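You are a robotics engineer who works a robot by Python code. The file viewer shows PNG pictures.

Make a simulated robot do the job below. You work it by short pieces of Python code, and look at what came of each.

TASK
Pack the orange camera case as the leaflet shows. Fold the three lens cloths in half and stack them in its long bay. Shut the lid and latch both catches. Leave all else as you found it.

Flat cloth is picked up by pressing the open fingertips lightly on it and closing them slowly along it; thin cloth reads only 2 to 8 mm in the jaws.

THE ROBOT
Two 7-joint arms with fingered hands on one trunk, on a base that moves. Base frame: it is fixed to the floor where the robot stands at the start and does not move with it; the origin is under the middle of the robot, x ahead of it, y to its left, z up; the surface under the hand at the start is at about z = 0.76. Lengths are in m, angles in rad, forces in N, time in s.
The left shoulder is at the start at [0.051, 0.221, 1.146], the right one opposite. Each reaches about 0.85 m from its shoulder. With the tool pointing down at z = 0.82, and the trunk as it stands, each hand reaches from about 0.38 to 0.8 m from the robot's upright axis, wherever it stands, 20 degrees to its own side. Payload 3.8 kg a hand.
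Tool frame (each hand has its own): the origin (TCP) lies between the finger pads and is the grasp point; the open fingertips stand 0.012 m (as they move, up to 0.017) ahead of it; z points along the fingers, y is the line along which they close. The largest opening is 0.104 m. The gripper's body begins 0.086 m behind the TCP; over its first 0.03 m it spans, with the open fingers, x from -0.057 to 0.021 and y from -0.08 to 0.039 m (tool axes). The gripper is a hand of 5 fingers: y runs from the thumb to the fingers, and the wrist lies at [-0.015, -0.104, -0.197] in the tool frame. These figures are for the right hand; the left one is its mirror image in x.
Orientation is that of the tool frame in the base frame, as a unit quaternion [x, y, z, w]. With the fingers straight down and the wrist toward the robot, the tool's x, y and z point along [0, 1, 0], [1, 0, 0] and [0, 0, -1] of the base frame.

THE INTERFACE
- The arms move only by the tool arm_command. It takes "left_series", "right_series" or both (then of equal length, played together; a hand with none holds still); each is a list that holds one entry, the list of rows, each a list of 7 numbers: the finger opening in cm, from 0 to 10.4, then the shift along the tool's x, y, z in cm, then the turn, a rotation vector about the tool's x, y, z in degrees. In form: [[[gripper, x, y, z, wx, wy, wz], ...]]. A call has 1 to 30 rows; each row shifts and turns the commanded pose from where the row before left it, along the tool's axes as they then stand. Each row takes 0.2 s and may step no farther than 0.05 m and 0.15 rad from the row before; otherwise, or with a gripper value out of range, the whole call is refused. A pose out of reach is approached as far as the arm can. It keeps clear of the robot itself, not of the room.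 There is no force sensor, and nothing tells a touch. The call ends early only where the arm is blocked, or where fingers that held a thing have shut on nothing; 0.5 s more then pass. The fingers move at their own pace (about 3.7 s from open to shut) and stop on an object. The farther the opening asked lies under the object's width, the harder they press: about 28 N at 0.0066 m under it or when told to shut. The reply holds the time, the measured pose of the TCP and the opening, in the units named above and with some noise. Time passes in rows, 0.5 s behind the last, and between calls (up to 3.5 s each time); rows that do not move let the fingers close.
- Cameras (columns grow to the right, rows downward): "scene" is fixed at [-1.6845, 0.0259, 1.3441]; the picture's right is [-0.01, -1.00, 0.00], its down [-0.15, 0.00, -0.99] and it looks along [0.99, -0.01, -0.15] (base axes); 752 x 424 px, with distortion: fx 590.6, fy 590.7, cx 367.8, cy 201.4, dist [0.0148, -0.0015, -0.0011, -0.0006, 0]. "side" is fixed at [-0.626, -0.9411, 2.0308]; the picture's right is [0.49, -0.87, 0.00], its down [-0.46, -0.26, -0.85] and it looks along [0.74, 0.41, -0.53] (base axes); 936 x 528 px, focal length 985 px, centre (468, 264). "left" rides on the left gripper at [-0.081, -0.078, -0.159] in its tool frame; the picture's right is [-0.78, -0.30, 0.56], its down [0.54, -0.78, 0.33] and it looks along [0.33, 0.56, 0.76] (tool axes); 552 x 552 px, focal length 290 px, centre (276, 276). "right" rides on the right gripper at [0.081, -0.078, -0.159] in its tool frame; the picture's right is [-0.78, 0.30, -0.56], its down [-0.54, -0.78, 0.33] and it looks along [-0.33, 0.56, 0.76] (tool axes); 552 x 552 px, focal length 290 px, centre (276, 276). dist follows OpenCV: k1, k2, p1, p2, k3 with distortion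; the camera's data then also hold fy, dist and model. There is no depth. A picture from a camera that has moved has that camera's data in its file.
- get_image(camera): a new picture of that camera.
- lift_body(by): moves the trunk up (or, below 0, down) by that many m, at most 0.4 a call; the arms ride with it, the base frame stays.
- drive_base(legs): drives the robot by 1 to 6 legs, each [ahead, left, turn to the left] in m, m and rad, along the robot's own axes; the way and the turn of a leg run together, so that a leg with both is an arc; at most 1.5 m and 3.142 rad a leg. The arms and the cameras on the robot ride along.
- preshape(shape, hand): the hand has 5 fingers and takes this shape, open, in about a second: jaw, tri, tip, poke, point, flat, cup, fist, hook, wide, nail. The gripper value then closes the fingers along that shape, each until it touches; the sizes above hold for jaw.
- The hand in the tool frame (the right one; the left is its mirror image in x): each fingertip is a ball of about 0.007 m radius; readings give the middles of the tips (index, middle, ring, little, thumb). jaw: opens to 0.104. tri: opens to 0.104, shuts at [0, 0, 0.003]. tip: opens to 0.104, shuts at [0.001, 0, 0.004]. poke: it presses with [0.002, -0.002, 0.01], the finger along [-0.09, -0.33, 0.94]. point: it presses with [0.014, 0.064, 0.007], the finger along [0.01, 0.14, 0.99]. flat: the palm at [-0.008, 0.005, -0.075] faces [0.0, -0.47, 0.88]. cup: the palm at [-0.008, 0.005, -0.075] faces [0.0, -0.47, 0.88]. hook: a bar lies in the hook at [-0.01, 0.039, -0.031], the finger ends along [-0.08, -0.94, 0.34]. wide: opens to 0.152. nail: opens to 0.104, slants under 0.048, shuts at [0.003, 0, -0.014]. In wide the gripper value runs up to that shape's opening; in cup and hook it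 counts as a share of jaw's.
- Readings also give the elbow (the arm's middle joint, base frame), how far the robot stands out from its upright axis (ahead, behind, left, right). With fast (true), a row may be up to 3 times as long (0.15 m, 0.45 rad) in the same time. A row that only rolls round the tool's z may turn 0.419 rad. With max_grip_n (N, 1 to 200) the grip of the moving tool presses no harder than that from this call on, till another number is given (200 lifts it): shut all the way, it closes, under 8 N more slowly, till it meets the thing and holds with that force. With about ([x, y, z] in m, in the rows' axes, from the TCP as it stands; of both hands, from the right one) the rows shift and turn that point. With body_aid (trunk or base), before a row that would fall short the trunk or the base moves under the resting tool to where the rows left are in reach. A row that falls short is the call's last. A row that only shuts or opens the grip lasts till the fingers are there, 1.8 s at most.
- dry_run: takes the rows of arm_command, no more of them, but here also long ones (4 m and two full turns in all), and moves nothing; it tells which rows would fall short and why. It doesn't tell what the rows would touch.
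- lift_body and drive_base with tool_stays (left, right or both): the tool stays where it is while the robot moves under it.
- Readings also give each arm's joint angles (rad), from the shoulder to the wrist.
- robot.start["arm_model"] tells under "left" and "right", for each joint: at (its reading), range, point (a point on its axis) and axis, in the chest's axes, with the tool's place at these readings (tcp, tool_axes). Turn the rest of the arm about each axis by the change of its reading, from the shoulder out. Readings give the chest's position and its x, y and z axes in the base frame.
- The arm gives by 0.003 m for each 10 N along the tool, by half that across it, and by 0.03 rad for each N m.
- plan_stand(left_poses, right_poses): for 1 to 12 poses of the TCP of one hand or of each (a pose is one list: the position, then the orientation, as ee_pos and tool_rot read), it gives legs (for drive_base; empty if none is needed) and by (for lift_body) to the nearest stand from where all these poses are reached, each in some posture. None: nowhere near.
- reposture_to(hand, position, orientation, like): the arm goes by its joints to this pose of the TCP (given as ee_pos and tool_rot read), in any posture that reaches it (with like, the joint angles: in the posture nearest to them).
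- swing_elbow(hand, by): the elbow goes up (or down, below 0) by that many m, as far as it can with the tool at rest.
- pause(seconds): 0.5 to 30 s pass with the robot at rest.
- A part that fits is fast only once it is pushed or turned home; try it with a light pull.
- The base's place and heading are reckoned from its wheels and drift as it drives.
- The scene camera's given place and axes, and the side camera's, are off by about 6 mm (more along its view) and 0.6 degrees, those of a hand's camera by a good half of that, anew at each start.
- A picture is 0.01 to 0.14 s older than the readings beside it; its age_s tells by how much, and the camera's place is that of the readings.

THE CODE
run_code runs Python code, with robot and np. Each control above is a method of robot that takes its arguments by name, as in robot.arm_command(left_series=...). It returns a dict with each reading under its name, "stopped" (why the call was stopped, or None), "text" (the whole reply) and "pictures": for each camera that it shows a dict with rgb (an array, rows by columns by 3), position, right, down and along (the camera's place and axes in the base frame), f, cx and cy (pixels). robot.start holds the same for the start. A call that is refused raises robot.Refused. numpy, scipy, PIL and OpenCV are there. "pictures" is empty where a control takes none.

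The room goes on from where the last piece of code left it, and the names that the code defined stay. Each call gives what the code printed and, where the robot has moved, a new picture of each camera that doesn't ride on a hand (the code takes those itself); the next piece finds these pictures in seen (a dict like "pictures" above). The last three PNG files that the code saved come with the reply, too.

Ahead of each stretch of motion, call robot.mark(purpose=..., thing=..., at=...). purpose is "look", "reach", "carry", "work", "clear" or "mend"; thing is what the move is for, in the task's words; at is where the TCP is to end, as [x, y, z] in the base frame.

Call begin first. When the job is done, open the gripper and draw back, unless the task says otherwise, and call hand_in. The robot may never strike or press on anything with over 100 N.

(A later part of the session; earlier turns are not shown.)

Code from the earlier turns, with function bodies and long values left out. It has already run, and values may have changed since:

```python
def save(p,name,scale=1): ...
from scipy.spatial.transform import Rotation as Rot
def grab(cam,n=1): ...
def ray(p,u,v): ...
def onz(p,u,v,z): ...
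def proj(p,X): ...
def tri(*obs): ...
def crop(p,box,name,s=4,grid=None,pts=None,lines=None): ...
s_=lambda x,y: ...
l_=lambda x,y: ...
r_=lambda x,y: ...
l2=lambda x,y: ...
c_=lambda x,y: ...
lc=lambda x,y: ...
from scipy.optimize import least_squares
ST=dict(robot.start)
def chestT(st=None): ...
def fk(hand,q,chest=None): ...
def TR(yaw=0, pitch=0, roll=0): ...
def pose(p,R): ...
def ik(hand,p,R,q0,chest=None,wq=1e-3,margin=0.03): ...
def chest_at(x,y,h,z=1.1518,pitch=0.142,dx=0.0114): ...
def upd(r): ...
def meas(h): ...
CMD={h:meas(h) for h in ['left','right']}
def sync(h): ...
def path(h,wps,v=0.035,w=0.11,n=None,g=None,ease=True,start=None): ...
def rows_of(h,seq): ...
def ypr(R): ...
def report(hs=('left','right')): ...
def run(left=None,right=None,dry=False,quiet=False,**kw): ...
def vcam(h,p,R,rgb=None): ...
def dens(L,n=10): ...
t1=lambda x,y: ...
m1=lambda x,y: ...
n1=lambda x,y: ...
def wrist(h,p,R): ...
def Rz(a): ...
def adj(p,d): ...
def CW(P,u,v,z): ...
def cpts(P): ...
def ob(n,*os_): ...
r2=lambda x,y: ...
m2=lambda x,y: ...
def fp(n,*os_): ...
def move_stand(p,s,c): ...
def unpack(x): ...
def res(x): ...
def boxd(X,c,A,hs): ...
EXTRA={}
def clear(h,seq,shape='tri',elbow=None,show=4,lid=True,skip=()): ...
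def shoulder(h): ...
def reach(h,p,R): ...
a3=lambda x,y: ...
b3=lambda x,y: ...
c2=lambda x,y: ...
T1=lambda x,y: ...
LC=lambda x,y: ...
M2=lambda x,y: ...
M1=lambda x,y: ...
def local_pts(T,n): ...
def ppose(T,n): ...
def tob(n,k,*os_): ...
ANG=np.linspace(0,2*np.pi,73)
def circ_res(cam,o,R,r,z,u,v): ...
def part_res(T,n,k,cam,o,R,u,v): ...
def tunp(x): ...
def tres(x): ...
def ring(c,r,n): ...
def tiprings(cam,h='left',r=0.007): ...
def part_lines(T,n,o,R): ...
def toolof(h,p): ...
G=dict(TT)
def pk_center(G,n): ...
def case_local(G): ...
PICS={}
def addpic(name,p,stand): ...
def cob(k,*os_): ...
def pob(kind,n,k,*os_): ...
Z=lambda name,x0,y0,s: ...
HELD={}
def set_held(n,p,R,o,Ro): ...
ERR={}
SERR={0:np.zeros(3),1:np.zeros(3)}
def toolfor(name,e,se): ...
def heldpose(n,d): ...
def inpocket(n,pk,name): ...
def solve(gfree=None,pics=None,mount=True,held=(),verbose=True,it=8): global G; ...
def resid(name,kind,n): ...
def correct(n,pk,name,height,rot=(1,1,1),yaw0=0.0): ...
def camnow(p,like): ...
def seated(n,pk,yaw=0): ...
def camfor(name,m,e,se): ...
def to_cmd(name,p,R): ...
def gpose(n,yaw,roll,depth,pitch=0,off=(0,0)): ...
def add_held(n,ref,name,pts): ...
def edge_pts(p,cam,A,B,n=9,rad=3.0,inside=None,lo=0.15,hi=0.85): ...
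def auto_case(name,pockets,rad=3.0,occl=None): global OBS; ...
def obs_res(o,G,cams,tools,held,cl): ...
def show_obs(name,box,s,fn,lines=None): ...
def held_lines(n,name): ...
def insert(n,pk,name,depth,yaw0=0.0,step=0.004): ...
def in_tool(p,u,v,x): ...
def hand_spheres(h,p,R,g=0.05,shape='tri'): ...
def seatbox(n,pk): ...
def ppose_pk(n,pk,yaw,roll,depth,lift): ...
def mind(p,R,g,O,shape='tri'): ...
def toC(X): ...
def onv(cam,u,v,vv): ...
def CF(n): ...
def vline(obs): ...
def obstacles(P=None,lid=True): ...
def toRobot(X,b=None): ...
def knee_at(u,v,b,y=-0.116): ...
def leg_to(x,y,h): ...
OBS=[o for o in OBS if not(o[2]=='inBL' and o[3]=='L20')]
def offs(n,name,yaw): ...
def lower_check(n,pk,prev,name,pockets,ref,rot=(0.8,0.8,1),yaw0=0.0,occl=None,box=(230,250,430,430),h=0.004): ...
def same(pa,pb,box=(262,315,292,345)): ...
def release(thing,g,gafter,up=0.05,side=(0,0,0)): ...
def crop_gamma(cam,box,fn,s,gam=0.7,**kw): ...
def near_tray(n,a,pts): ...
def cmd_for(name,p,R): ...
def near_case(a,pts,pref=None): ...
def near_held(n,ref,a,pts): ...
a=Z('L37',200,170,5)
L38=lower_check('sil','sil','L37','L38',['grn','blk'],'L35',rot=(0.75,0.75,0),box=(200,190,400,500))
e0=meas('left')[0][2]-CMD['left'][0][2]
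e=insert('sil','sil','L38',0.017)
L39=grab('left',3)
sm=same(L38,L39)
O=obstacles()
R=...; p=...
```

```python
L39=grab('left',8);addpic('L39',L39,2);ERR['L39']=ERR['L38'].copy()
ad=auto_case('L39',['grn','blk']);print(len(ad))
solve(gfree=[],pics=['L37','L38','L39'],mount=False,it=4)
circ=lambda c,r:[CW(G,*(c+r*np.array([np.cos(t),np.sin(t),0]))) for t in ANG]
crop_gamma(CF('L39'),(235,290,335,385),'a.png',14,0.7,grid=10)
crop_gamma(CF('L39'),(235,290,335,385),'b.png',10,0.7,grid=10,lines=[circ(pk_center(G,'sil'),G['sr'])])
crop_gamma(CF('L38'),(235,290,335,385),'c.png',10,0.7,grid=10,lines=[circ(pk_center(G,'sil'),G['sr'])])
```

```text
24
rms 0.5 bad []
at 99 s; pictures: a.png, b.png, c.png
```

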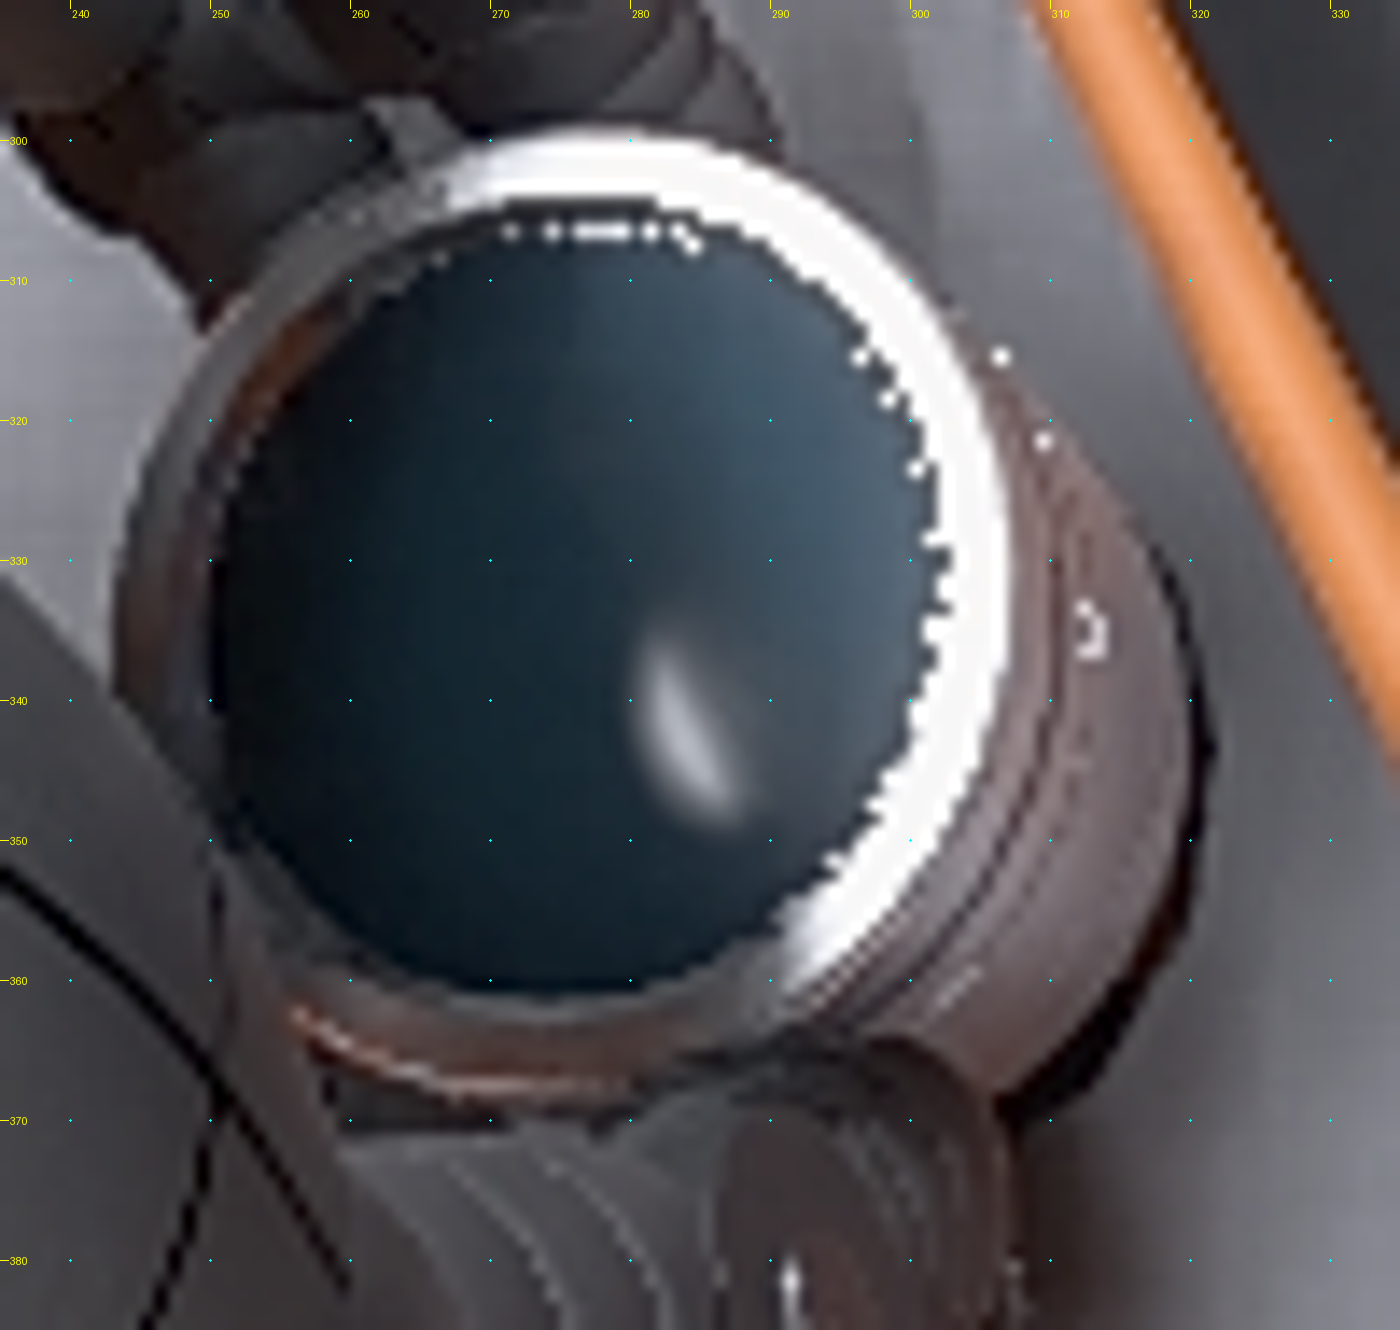

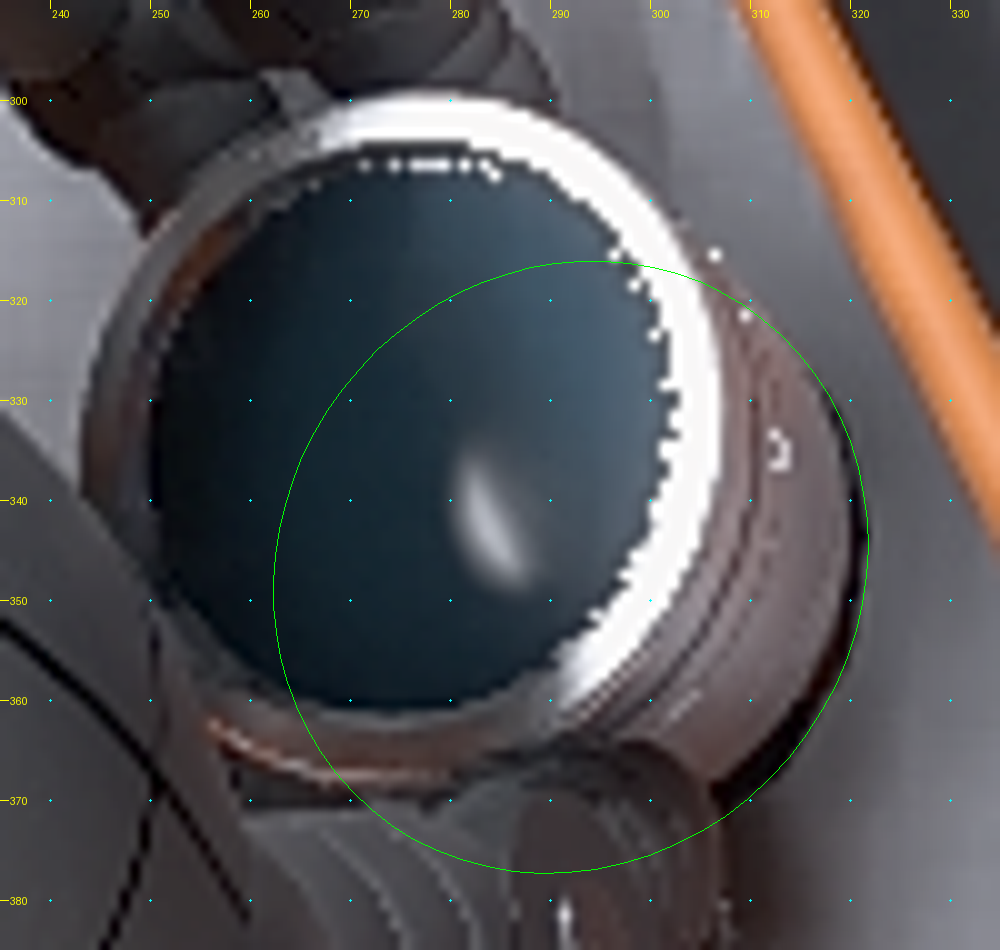

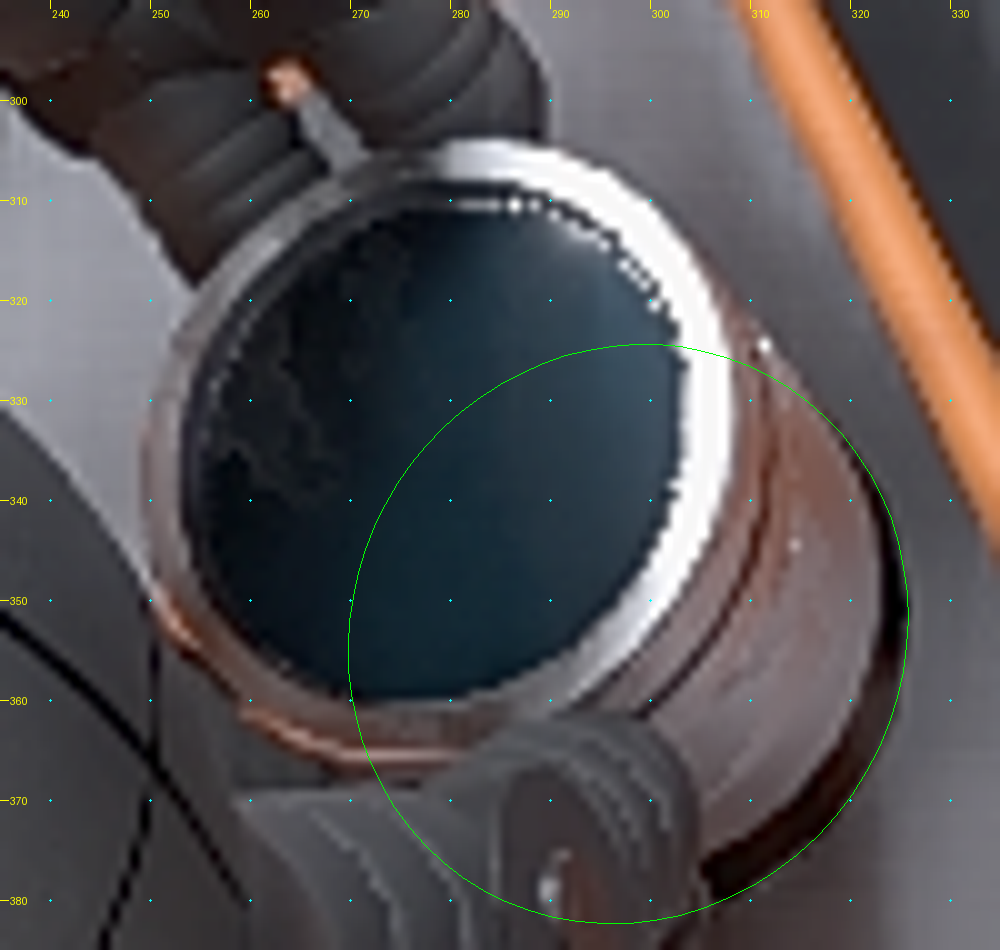

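```python
a=Z('L39',235,290,14);cam=CF('L39')
tp=[a(*p) for p in [(111,630),(620,124),(1012,570),(520,1106),(215,325),(400,173),(850,218),(968,370),(975,770),(880,905),(320,1050)]]
bp=[a(*p) for p in [(1191,720),(1180,830),(1135,940),(1070,1025),(1010,1085),(1175,615),(1140,535)]]
def fitlens(n,pk,cam,tp,bp,z=None):
    def f(x):
        o=CW(G,*(pk_center(G,pk)+x[:3]));R=Rz(G['ca'])@Rot.from_rotvec([x[3],x[4],0]).as_matrix()
        r=[part_res(G,n,'top',cam,o,R,u,v)[0]/0.35 for _,u,v in tp]+[part_res(G,n,'bot',cam,o,R,u,v)[0]/0.35 for _,u,v in bp]
        if z is not None:r.append((x[2]-z)/0.0003)
        return np.array(r)
    s=least_squares(f,np.zeros(5),x_scale=[1e-3]*3+[0.01]*2);return s.x[:3]*1000,np.degrees(s.x[3:]),np.sqrt(np.mean(s.fun**2))
print(fitlens('sil','sil',cam,tp,bp));print(fitlens('sil','sil',cam,tp,bp,0.0));print(fitlens('sil','sil',cam,tp,bp,-0.001));print(G['sr'],G['sil_r'],G['sil_h'])
```

```text
(array([-0.8827, -2.4131, -1.0894]), array([-8.1807,  2.5884]), np.float64(1.2165702328093433))
(array([-0.9472, -2.126 , -0.3111]), array([-8.2533,  2.5197]), np.float64(1.2648286335026515))
(array([-0.888 , -2.3895, -1.0253]), array([-8.1867,  2.5827]), np.float64(1.1846818679455653))
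0.022022062289007972 0.020679118403988245 0.038557988486377315
at 99 s; pictures: none, as the robot has not moved
```

```python
p,R=toolfor('L39',ERR['L39'],SERR)
print('tips over foam',[(toC(p+R@np.array(t))[2]-G['fo']).round(4) for t in np.array(ST['left_fingertips'])[[0,1,4]]])
o=CW(G,*(pk_center(G,'sil')+[-0.0009,-0.0023,-0.0008]));Ro=Rz(G['ca'])@Rot.from_rotvec(np.radians([-8.2,2.55,0])).as_matrix()
OBS=[x for x in OBS if not(x[0]=='held' and x[1]=='sil')]
set_held('sil',p,R,o,Ro)
robot.mark(purpose='mend',thing='silver lens',at=CMD['left'][0].tolist())
pn,Rn=correct('sil','sil','L39',0.003,rot=(0.8,0.8,0));pn=pn+[0,0,0.0035];print(pn-CMD['left'][0],ypr(Rn))
p0,R0_=CMD['left']
s=[(p0+[0,0,0.006],R0_,0)]+path('left',[(pn+[0,0,0.001],Rn)],n=3,g=0,start=(p0+[0,0,0.006],R0_))+[(pn,Rn,0)]
clear('left',[(a_-[0,0,0.008],b_,4.6) for a_,b_,_ in s[-1:]],skip=('sil',))
run(s);L41=grab('left',8);addpic('L41',L41,2);ERR['L41']=ERR['L39'].copy()
print(len(auto_case('L41',['grn','blk'])));solve(gfree=[],pics=['L38','L39','L41'],mount=False,it=4)
crop_gamma(CF('L41'),(235,290,335,385),'a.png',14,0.7,grid=10)
```

```text
tips over foam [np.float64(0.0182), np.float64(0.0151), np.float64(0.0168)]
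[ 0.0001 -0.0001  0.0072] [-97.9796  -5.0702 -13.2104]
clear: [('wF', np.float64(0.015), 'finger', 0), ('bat2', np.float64(0.021), 'finger', 0), ('bat1', np.float64(0.027), 'finger', 0), ('blue', np.float64(0.032), 'thumb', 0)]
NOTE ["left joints allow a turn about the tool's z of: [3.142, -0.349]"]
left pos [0.6083 0.2449 0.8113] ypr [-97.7  -4.8 -13.3] err [-0.5 -1.4 -0.7] [-0.4 -0.2 -0.2] grip 0.0347 q [ 0.67  1.8  -1.13  2.38  1.93 -0.68 -0.81] elbow [0.5709, 0.5791, 1.187]
t 100.1 base [0.2694, 0.1623, -0.548] chest [0.2796, 0.157, 1.1516] stopped None
23
rms 0.38 bad []
at 100 s; pictures: scene, side, a.png
```

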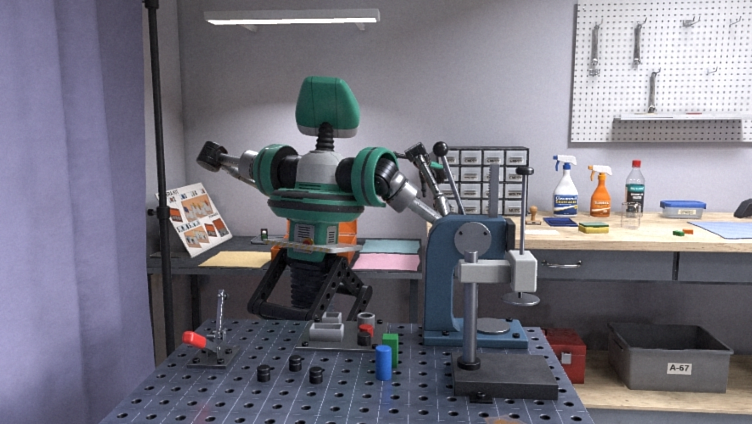

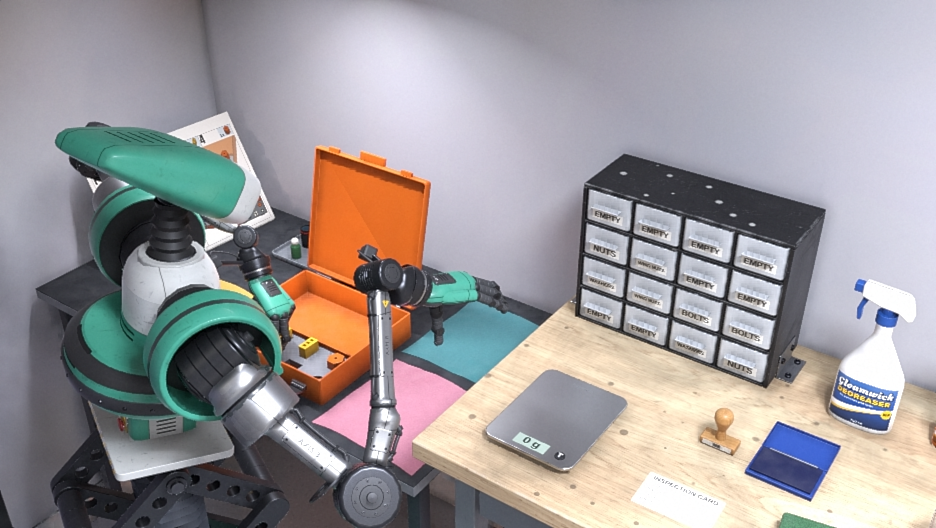

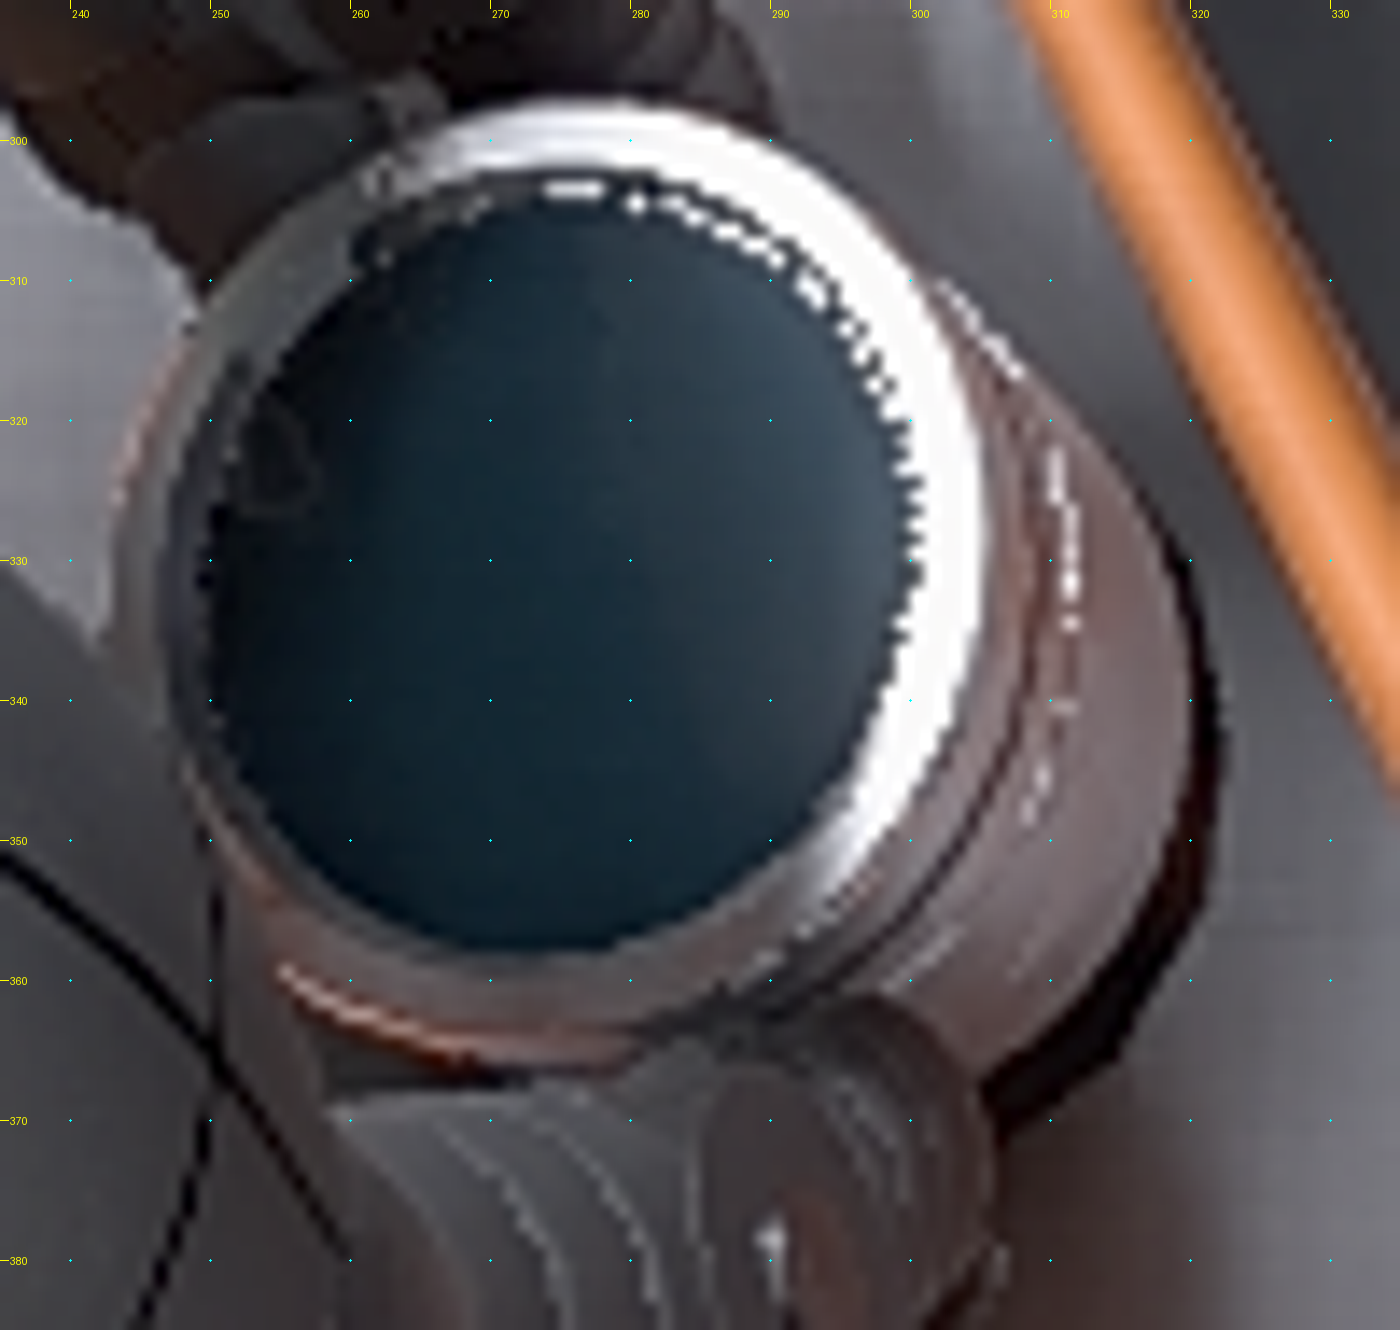

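```python
a=Z('L41',235,290,14);cam=CF('L41')
tp=[a(*p) for p in [(108,580),(600,94),(992,530),(520,1079),(205,298),(400,143),(840,190),(950,335),(955,730),(865,880),(290,1005),(190,830)]]
bp=[a(*p) for p in [(1190,700),(1178,810),(1130,920),(1065,1010),(995,1070),(1170,600),(1130,505)]]
for z in [None,0.001,0.003]: print(z,fitlens('sil','sil',cam,tp,bp,z))
p,R=toolfor('L41',ERR['L41'],SERR)
print('tips over foam',[(toC(p+R@np.array(t))[2]-G['fo']).round(4) for t in np.array(ST['left_fingertips'])[[0,1,4]]])
tips=np.array([toC(p+R@np.array(t))-pk_center(G,'sil') for t in np.array(ST['left_fingertips'])[[0,1,4]]]);print(tips*1000,np.hypot(tips[:,0],tips[:,1]))
```

```text
None (array([-0.5396, -1.7335,  1.5164]), array([-0.9809,  1.0548]), np.float64(2.198189687702706))
0.001 (array([-0.4964, -1.8286,  1.1535]), array([-0.9555,  1.0977]), np.float64(2.152795432709093))
0.003 (array([-0.6619, -1.462 ,  2.5523]), array([-1.0523,  0.9307]), np.float64(2.226671594410352))
tips over foam [np.float64(0.0198), np.float64(0.0158), np.float64(0.0229)]
[[ -8.8206 -26.1083  19.7552]
 [  8.7385 -26.716   15.7992]
 [  1.2203  23.7634  22.912 ]] [0.0276 0.0281 0.0238]
at 100 s; pictures: none, as the robot has not moved
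```

```python
import inspect
print({k:round(float(v),4) for k,v in G.items()})
report()
```

```text
{'zf': 0.7617, 'blue_x': 0.996, 'blue_y': 0.3948, 'blue_a': -18.2883, 'blue_l': 0.0294, 'blue_w': 0.0447, 'blue_h': 0.0423, 'bat1_x': 0.9761, 'bat1_y': 0.4944, 'bat1_a': -11.8763, 'bat2_x': 0.965, 'bat2_y': 0.3491, 'bat2_a': -6.0534, 'bat_l': 0.0391, 'bat_w': 0.0189, 'bat_h': 0.0461, 'chg_x': 1.0494, 'chg_y': 0.3308, 'chg_a': -59.421, 'chg_l': 0.036, 'chg_w': 0.0358, 'chg_h': 0.0353, 'hex_x': 0.9861, 'hex_y': 0.2949, 'hex_a': -38.0115, 'hex_r': 0.0187, 'hex_h': 0.0381, 'sil_x': 1.0597, 'sil_y': 0.3955, 'sil_r': 0.0207, 'sil_h': 0.0386, 'blk_x': 1.0376, 'blk_y': 0.4658, 'blk_r': 0.0161, 'blk_h': 0.0483, 'grn_x': 0.9772, 'grn_y': 0.4564, 'grn_r': 0.0122, 'grn_h': 0.0323, 'ball_h': 0.0437, 'cx': 0.5518, 'cy': 0.0632, 'ca': -5.8919, 'zt': 0.7583, 'D': 0.2858, 'W': 0.3074, 'H': 0.061, 't': 0.005, 'fl': 0.0039, 'fo': 0.0263, 'du': 0.1181, 'dh': 0.0383, 'r1': 0.0894, 'r0': 0.0317, 'c0': 0.0422, 'cs': 0.0747, 'bl': 0.0474, 'bw': 0.0324, 'al': 0.0414, 'aw': 0.0215, 'ql': 0.0387, 'qw': 0.0387, 'hr': 0.0199, 'sr': 0.022, 'kr': 0.017, 'gr': 0.0133}
left pos [0.6083 0.2449 0.8113] ypr [-97.7  -4.8 -13.3] err [-0.5 -1.4 -0.7] [-0.4 -0.2 -0.2] grip 0.0347 q [ 0.67  1.8  -1.13  2.38  1.93 -0.68 -0.81] elbow [0.5709, 0.5791, 1.187]
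right pos [ 0.5768 -0.257   1.0603] ypr [-31.2  20.   -0.2] err [ 0.2  0.2 -0.2] [ 0.1 -0.1 -0. ] grip 0.1037 q [ 0.69  0.68 -0.22  2.44  0.49 -1.76  0.64] elbow [0.2299, -0.2809, 0.9647]
t 100.1 base [0.2694, 0.1623, -0.548] chest [0.2796, 0.157, 1.1516] stopped None
at 100 s; pictures: none, as the robot has not moved
```

```python
p,R=CMD['left']
pn=p+Rz(G['ca'])@np.array([0.0005,0.0018,0])
robot.mark(purpose='mend',thing='silver lens',at=(pn+[0,0,-0.008]).tolist())
b41=PICS['L41']
run([(pn,R,0),(pn+[0,0,-0.002],R,0),(pn+[0,0,-0.0045],R,0),(pn+[0,0,-0.007],R,0)])
p42=grab('left',6);addpic('L42',p42,2);ERR['L42']=ERR['L41'].copy()
print(same(b41,p42))
crop_gamma(p42,(200,230,420,450),'a.png',4,0.7)
crop_gamma(b41,(200,230,420,450),'b.png',4,0.7)
```

```text
NOTE ["left joints allow a turn about the tool's z of: [3.142, -0.349]"]
left pos [0.6093 0.2474 0.8043] ypr [-97.7  -4.8 -13.3] err [-0.2 -0.6 -0.7] [-0.4 -0.2 -0.2] grip 0.036 q [ 0.66  1.79 -1.14  2.37  1.93 -0.67 -0.83] elbow [0.573, 0.578, 1.1849]
t 101.4 base [0.2694, 0.1623, -0.548] chest [0.2797, 0.1569, 1.1516] stopped None
(1, 0, 0.98)
at 101 s; pictures: scene, side, a.png, b.png
```

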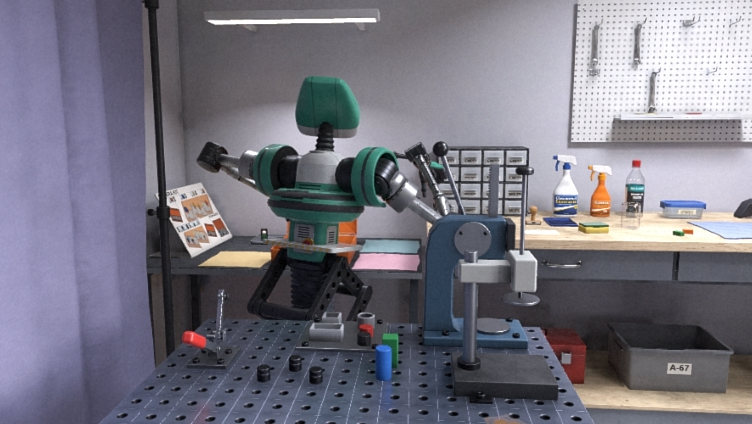

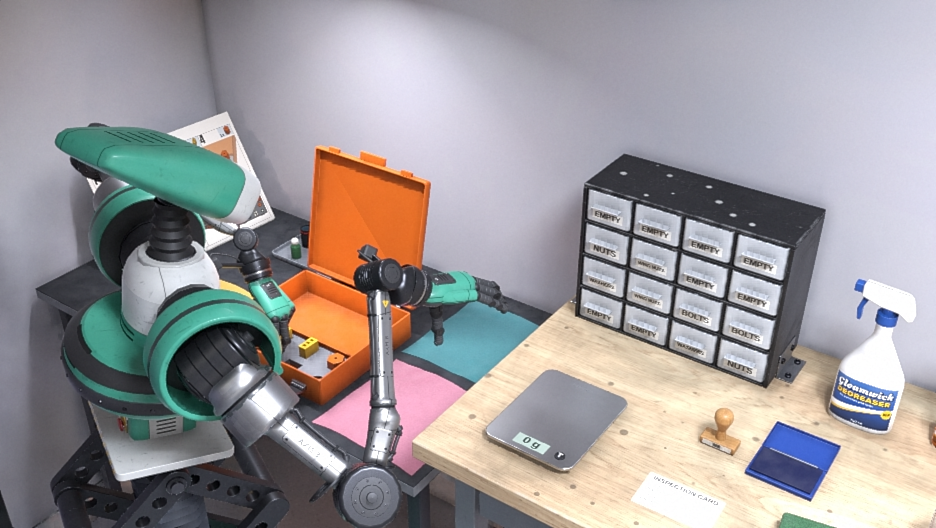

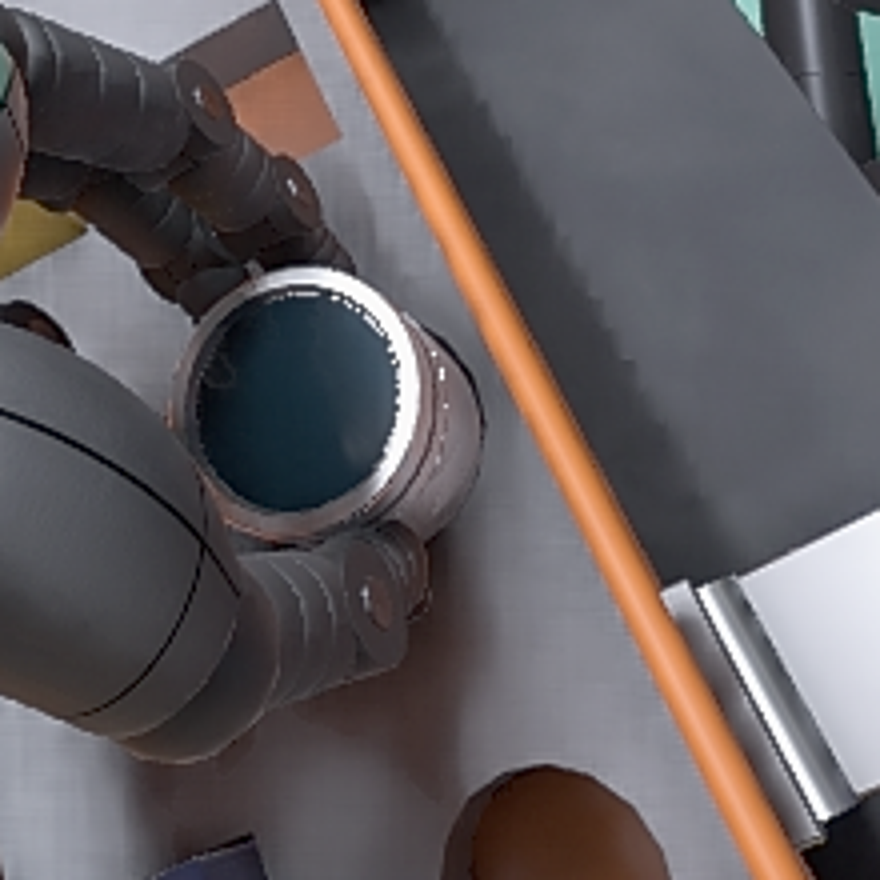

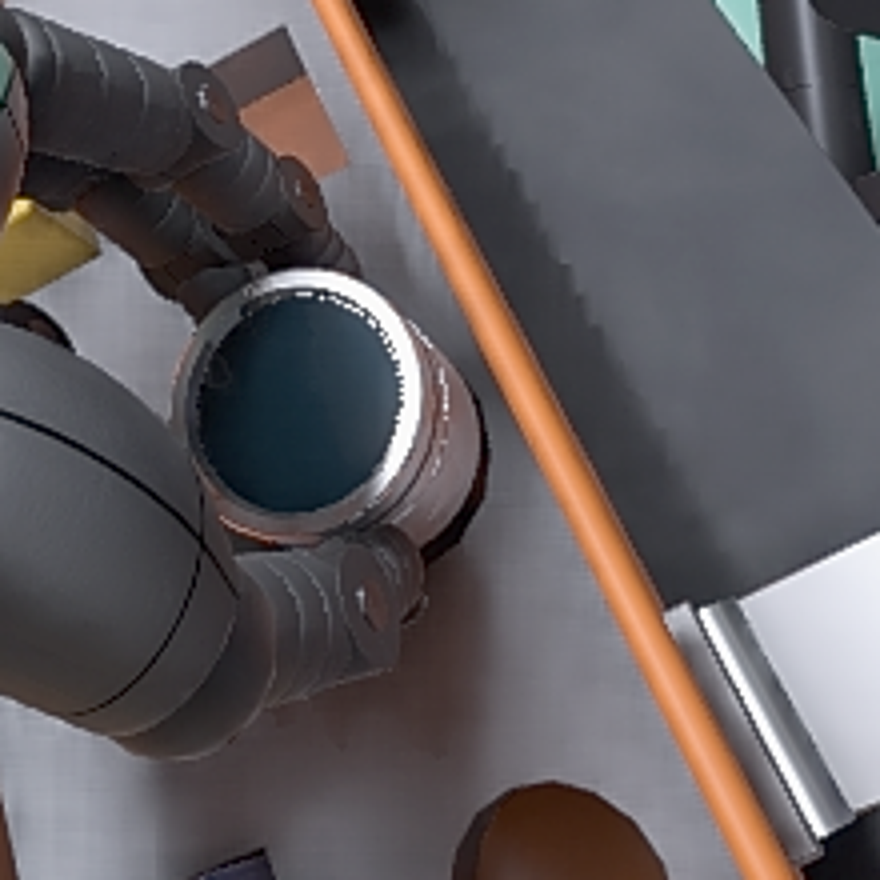

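```python
p43=release('silver lens',4.7,4.4,up=0.052)
addpic('L43',p43,2);ERR['L43']=ERR['L42'].copy()
ad=auto_case('L43',['blk','chg','grn']);print(len(ad))
solve(gfree=[],pics=['L41','L43'],held=[],mount=False,it=4)
show_obs('L43',(200,230,420,450),4,'a.png',seated('sil','sil')[1:])
save(p43,'b.png') if False else crop_gamma(p43,(0,0,552,552),'b.png',1.6,0.8)
```

```text
NOTE ["left joints allow a turn about the tool's z of: [3.142, -0.175]"]
left pos [0.6113 0.2497 0.8566] ypr [-97.8  -4.8 -13.2] err [-0.2 -1.3 -0.4] [-0.3 -0.  -0.1] grip 0.0439 q [ 0.74  1.91 -1.08  2.44  2.07 -0.76 -0.84] elbow [0.55, 0.5841, 1.2149]
t 103.6 base [0.2694, 0.1623, -0.548] chest [0.2798, 0.157, 1.1515] stopped None
34
rms 0.36 bad []
at 104 s; pictures: scene, side, a.png, b.png
```

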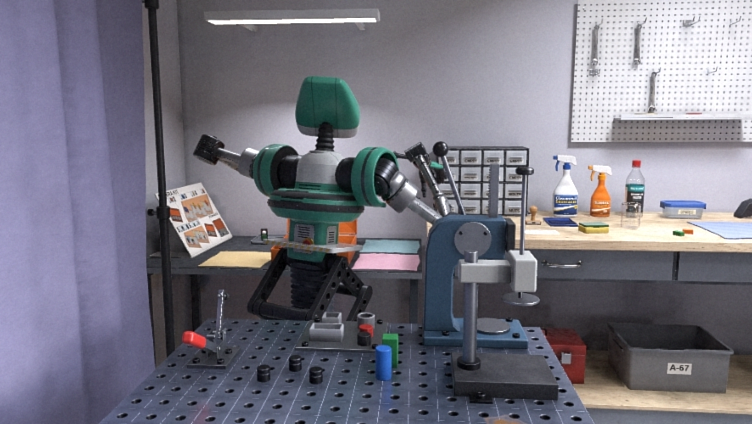

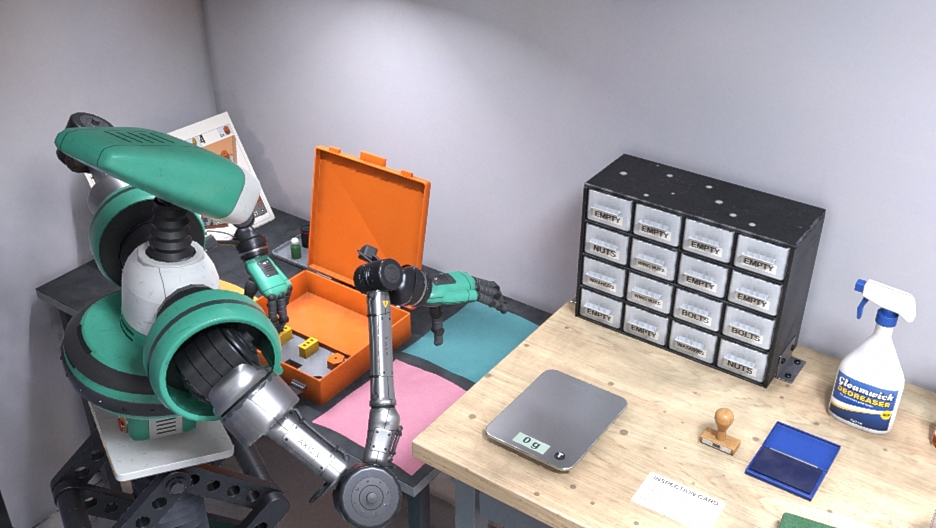

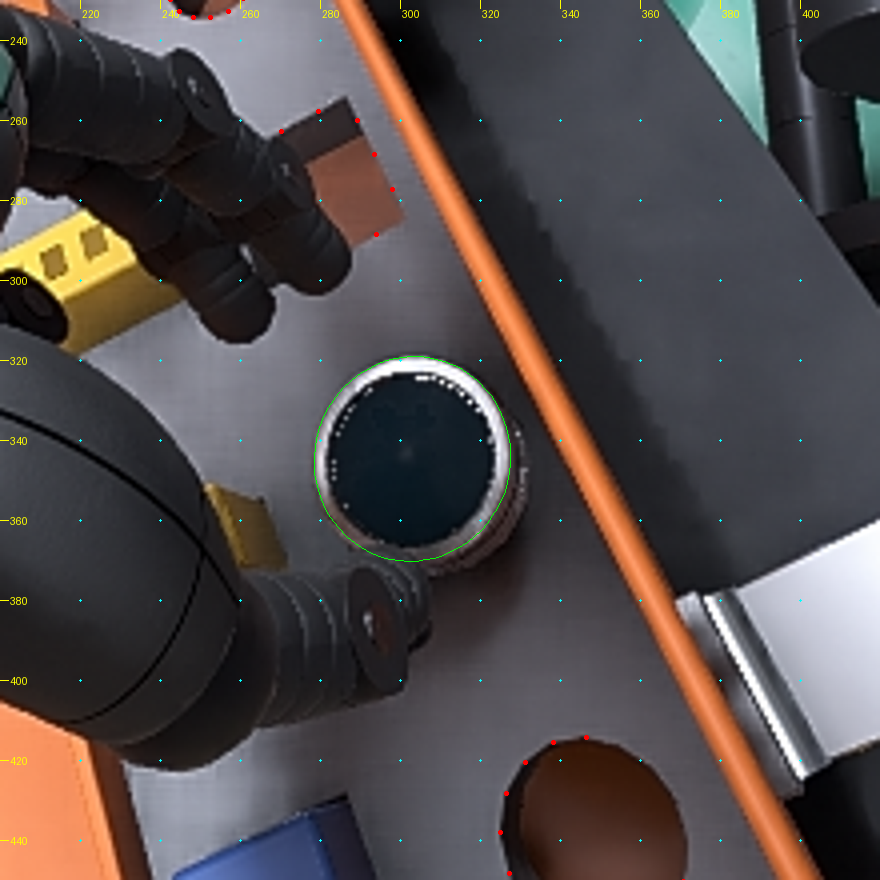

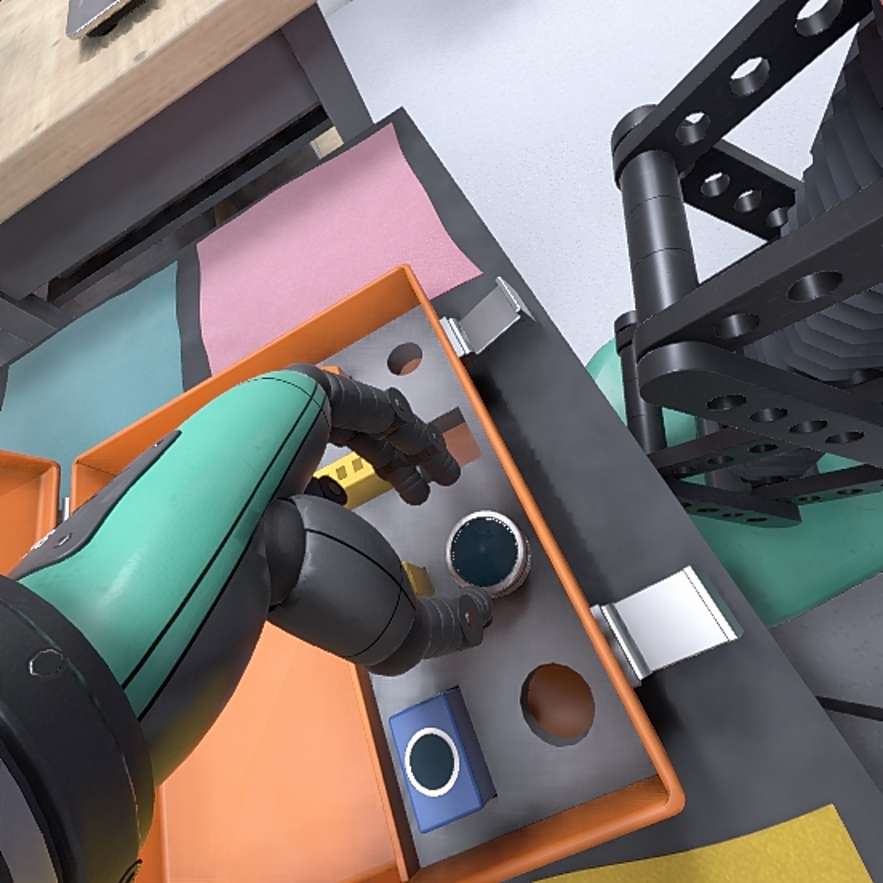

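```python
EXTRA['sil']=seatbox('sil','sil');print(list(EXTRA))
for yaw,roll in [(-20,-12),(-25,-12),(-15,-12),(-30,-12)]:
    pg,Rg=gpose('blk',yaw,roll,0.008)
    print(yaw,roll,pg,reach('left',pg,Rg));clear('left',[(pg,Rg,4.3)],skip=('Tblk',))
pg,Rg=gpose('blk',-20,-12,0.008)
p0,R0_=CMD['left']
seq=path('left',[((0.66,0.30,0.885),TR(-80,0,-13)),((0.78,0.38,0.885),TR(-50,0,-13)),((0.92,0.45,0.875),TR(-28,0,-12)),(pg+[0,0,0.04],Rg)],v=0.045,w=0.13,g=4.4)
clear('left',seq,elbow=ST['left_elbow']);run(seq,dry=True)
for yr in (-95,-100,-106,-112):
  for roll in (-12,):
    pp,Rp=ppose_pk('blk','blk',yr,roll,0.008,0.012)
    print(yr,roll,pp,reach('left',pp,Rp),reach('left',pp+[0,0,0.06],Rp));clear('left',[(pp,Rp,3.5)])
```

```text
['blue', 'bat1', 'bat2', 'hex', 'Tblk', 'Tgrn', 'Tchg', 'sil']
-20 -12 [1.0377 0.4663 0.8054] 0.597
clear: [('Tgrn', np.float64(0.013), 'thumb', 0), ('wall', np.float64(0.048), 'finger', 0), ('Tchg', np.float64(0.086), 'finger', 0), ('lid', np.float64(0.088), 'cam', 0)]
-25 -12 [1.0378 0.4663 0.8054] 0.607
clear: [('Tgrn', np.float64(0.015), 'thumb', 0), ('wall', np.float64(0.047), 'finger', 0), ('Tchg', np.float64(0.084), 'finger', 0), ('lid', np.float64(0.097), 'cam', 0)]
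-15 -12 [1.0377 0.4663 0.8054] 0.588
clear: [('Tgrn', np.float64(0.01), 'thumb', 0), ('wall', np.float64(0.048), 'finger', 0), ('lid', np.float64(0.08), 'cam', 0), ('Tchg', np.float64(0.088), 'finger', 0)]
-30 -12 [1.0378 0.4663 0.8054] 0.617
clear: [('Tgrn', np.float64(0.018), 'thumb', 0), ('wall', np.float64(0.047), 'knuckle', 0), ('Tchg', np.float64(0.082), 'finger', 0), ('lid', np.float64(0.105), 'cam', 0)]
clear: [('Tblk', np.float64(0.026), 'finger', 14), ('Tgrn', np.float64(0.027), 'thumb', 13), ('lid', np.float64(0.042), 'finger', 8), ('bat1', np.float64(0.044), 'finger', 0)]
DRY 15 rows: every row is in reach
-95 -12 [0.6114 0.3248 0.8179] 0.306 0.284
clear: [('wL', np.float64(0.001), 'thumb', 0), ('wF', np.float64(0.009), 'finger', 0), ('sil', np.float64(0.025), 'finger', 0), ('blue', np.float64(0.03), 'finger', 0)]
-100 -12 [0.6114 0.3248 0.8179] 0.311 0.289
clear: [('wL', np.float64(0.002), 'thumb', 0), ('wF', np.float64(0.007), 'finger', 0), ('sil', np.float64(0.025), 'finger', 0), ('blue', np.float64(0.032), 'finger', 0)]
-106 -12 [0.6114 0.3247 0.8179] 0.316 0.295
clear: [('wL', np.float64(0.003), 'thumb', 0), ('wF', np.float64(0.005), 'finger', 0), ('sil', np.float64(0.024), 'finger', 0), ('blue', np.float64(0.03), 'thumb', 0)]
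-112 -12 [0.6113 0.3246 0.8179] 0.32 0.299
clear: [('wF', np.float64(0.002), 'finger', 0), ('wL', np.float64(0.004), 'thumb', 0), ('sil', np.float64(0.024), 'finger', 0), ('blue', np.float64(0.027), 'thumb', 0)]
at 104 s; pictures: scene, side
```

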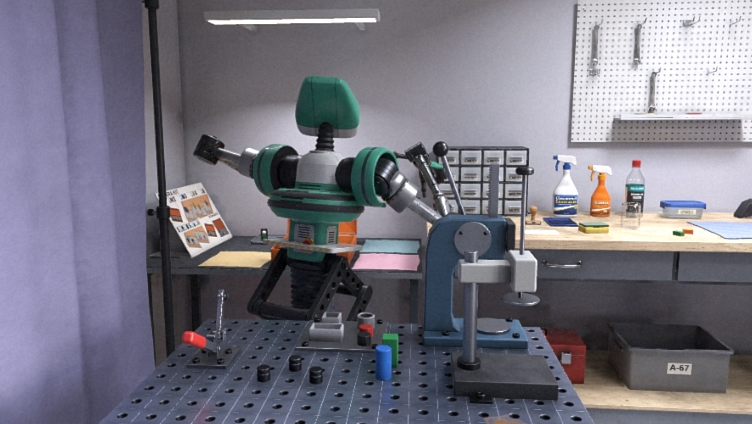

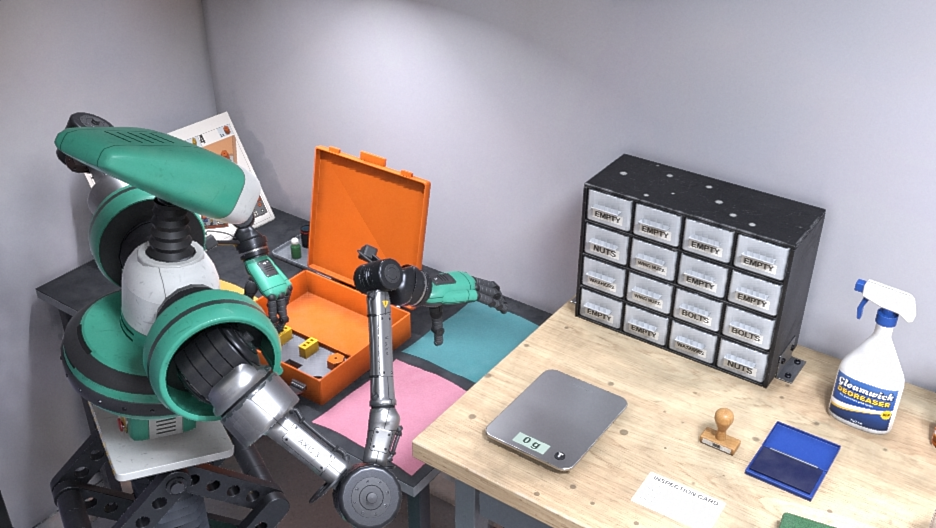

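```python
robot.mark(purpose='reach',thing='black lens',at=pg.tolist())
run(seq)
p44=grab('left',6);addpic('L44',p44,2);ERR['L44']=ERR['L34'].copy()
L=part_lines(G,'blk',*ppose(G,'blk'))+part_lines(G,'grn',*ppose(G,'grn'))+part_lines(G,'chg',*ppose(G,'chg'))
show_obs('L44',(200,230,420,450),4,'a.png',L)
crop_gamma(p44,(0,0,552,552),'b.png',1.6,0.8)
```

```text
NOTE ["left joints allow a turn about the tool's z of: [0.349, -1.92]"]
left pos [1.0369 0.4669 0.844 ] ypr [-19.9   0.1 -12.5] err [-0.8  0.6 -1.4] [-0.1 -0.5 -0.1] grip 0.0435 q [ 0.95  1.35 -0.95  0.86  2.05 -0.86 -0.51] elbow [0.6371, 0.5261, 1.0991]
t 107.0 base [0.2694, 0.1623, -0.548] chest [0.2797, 0.1569, 1.1517] stopped None
at 107 s; pictures: scene, side, a.png, b.png
```

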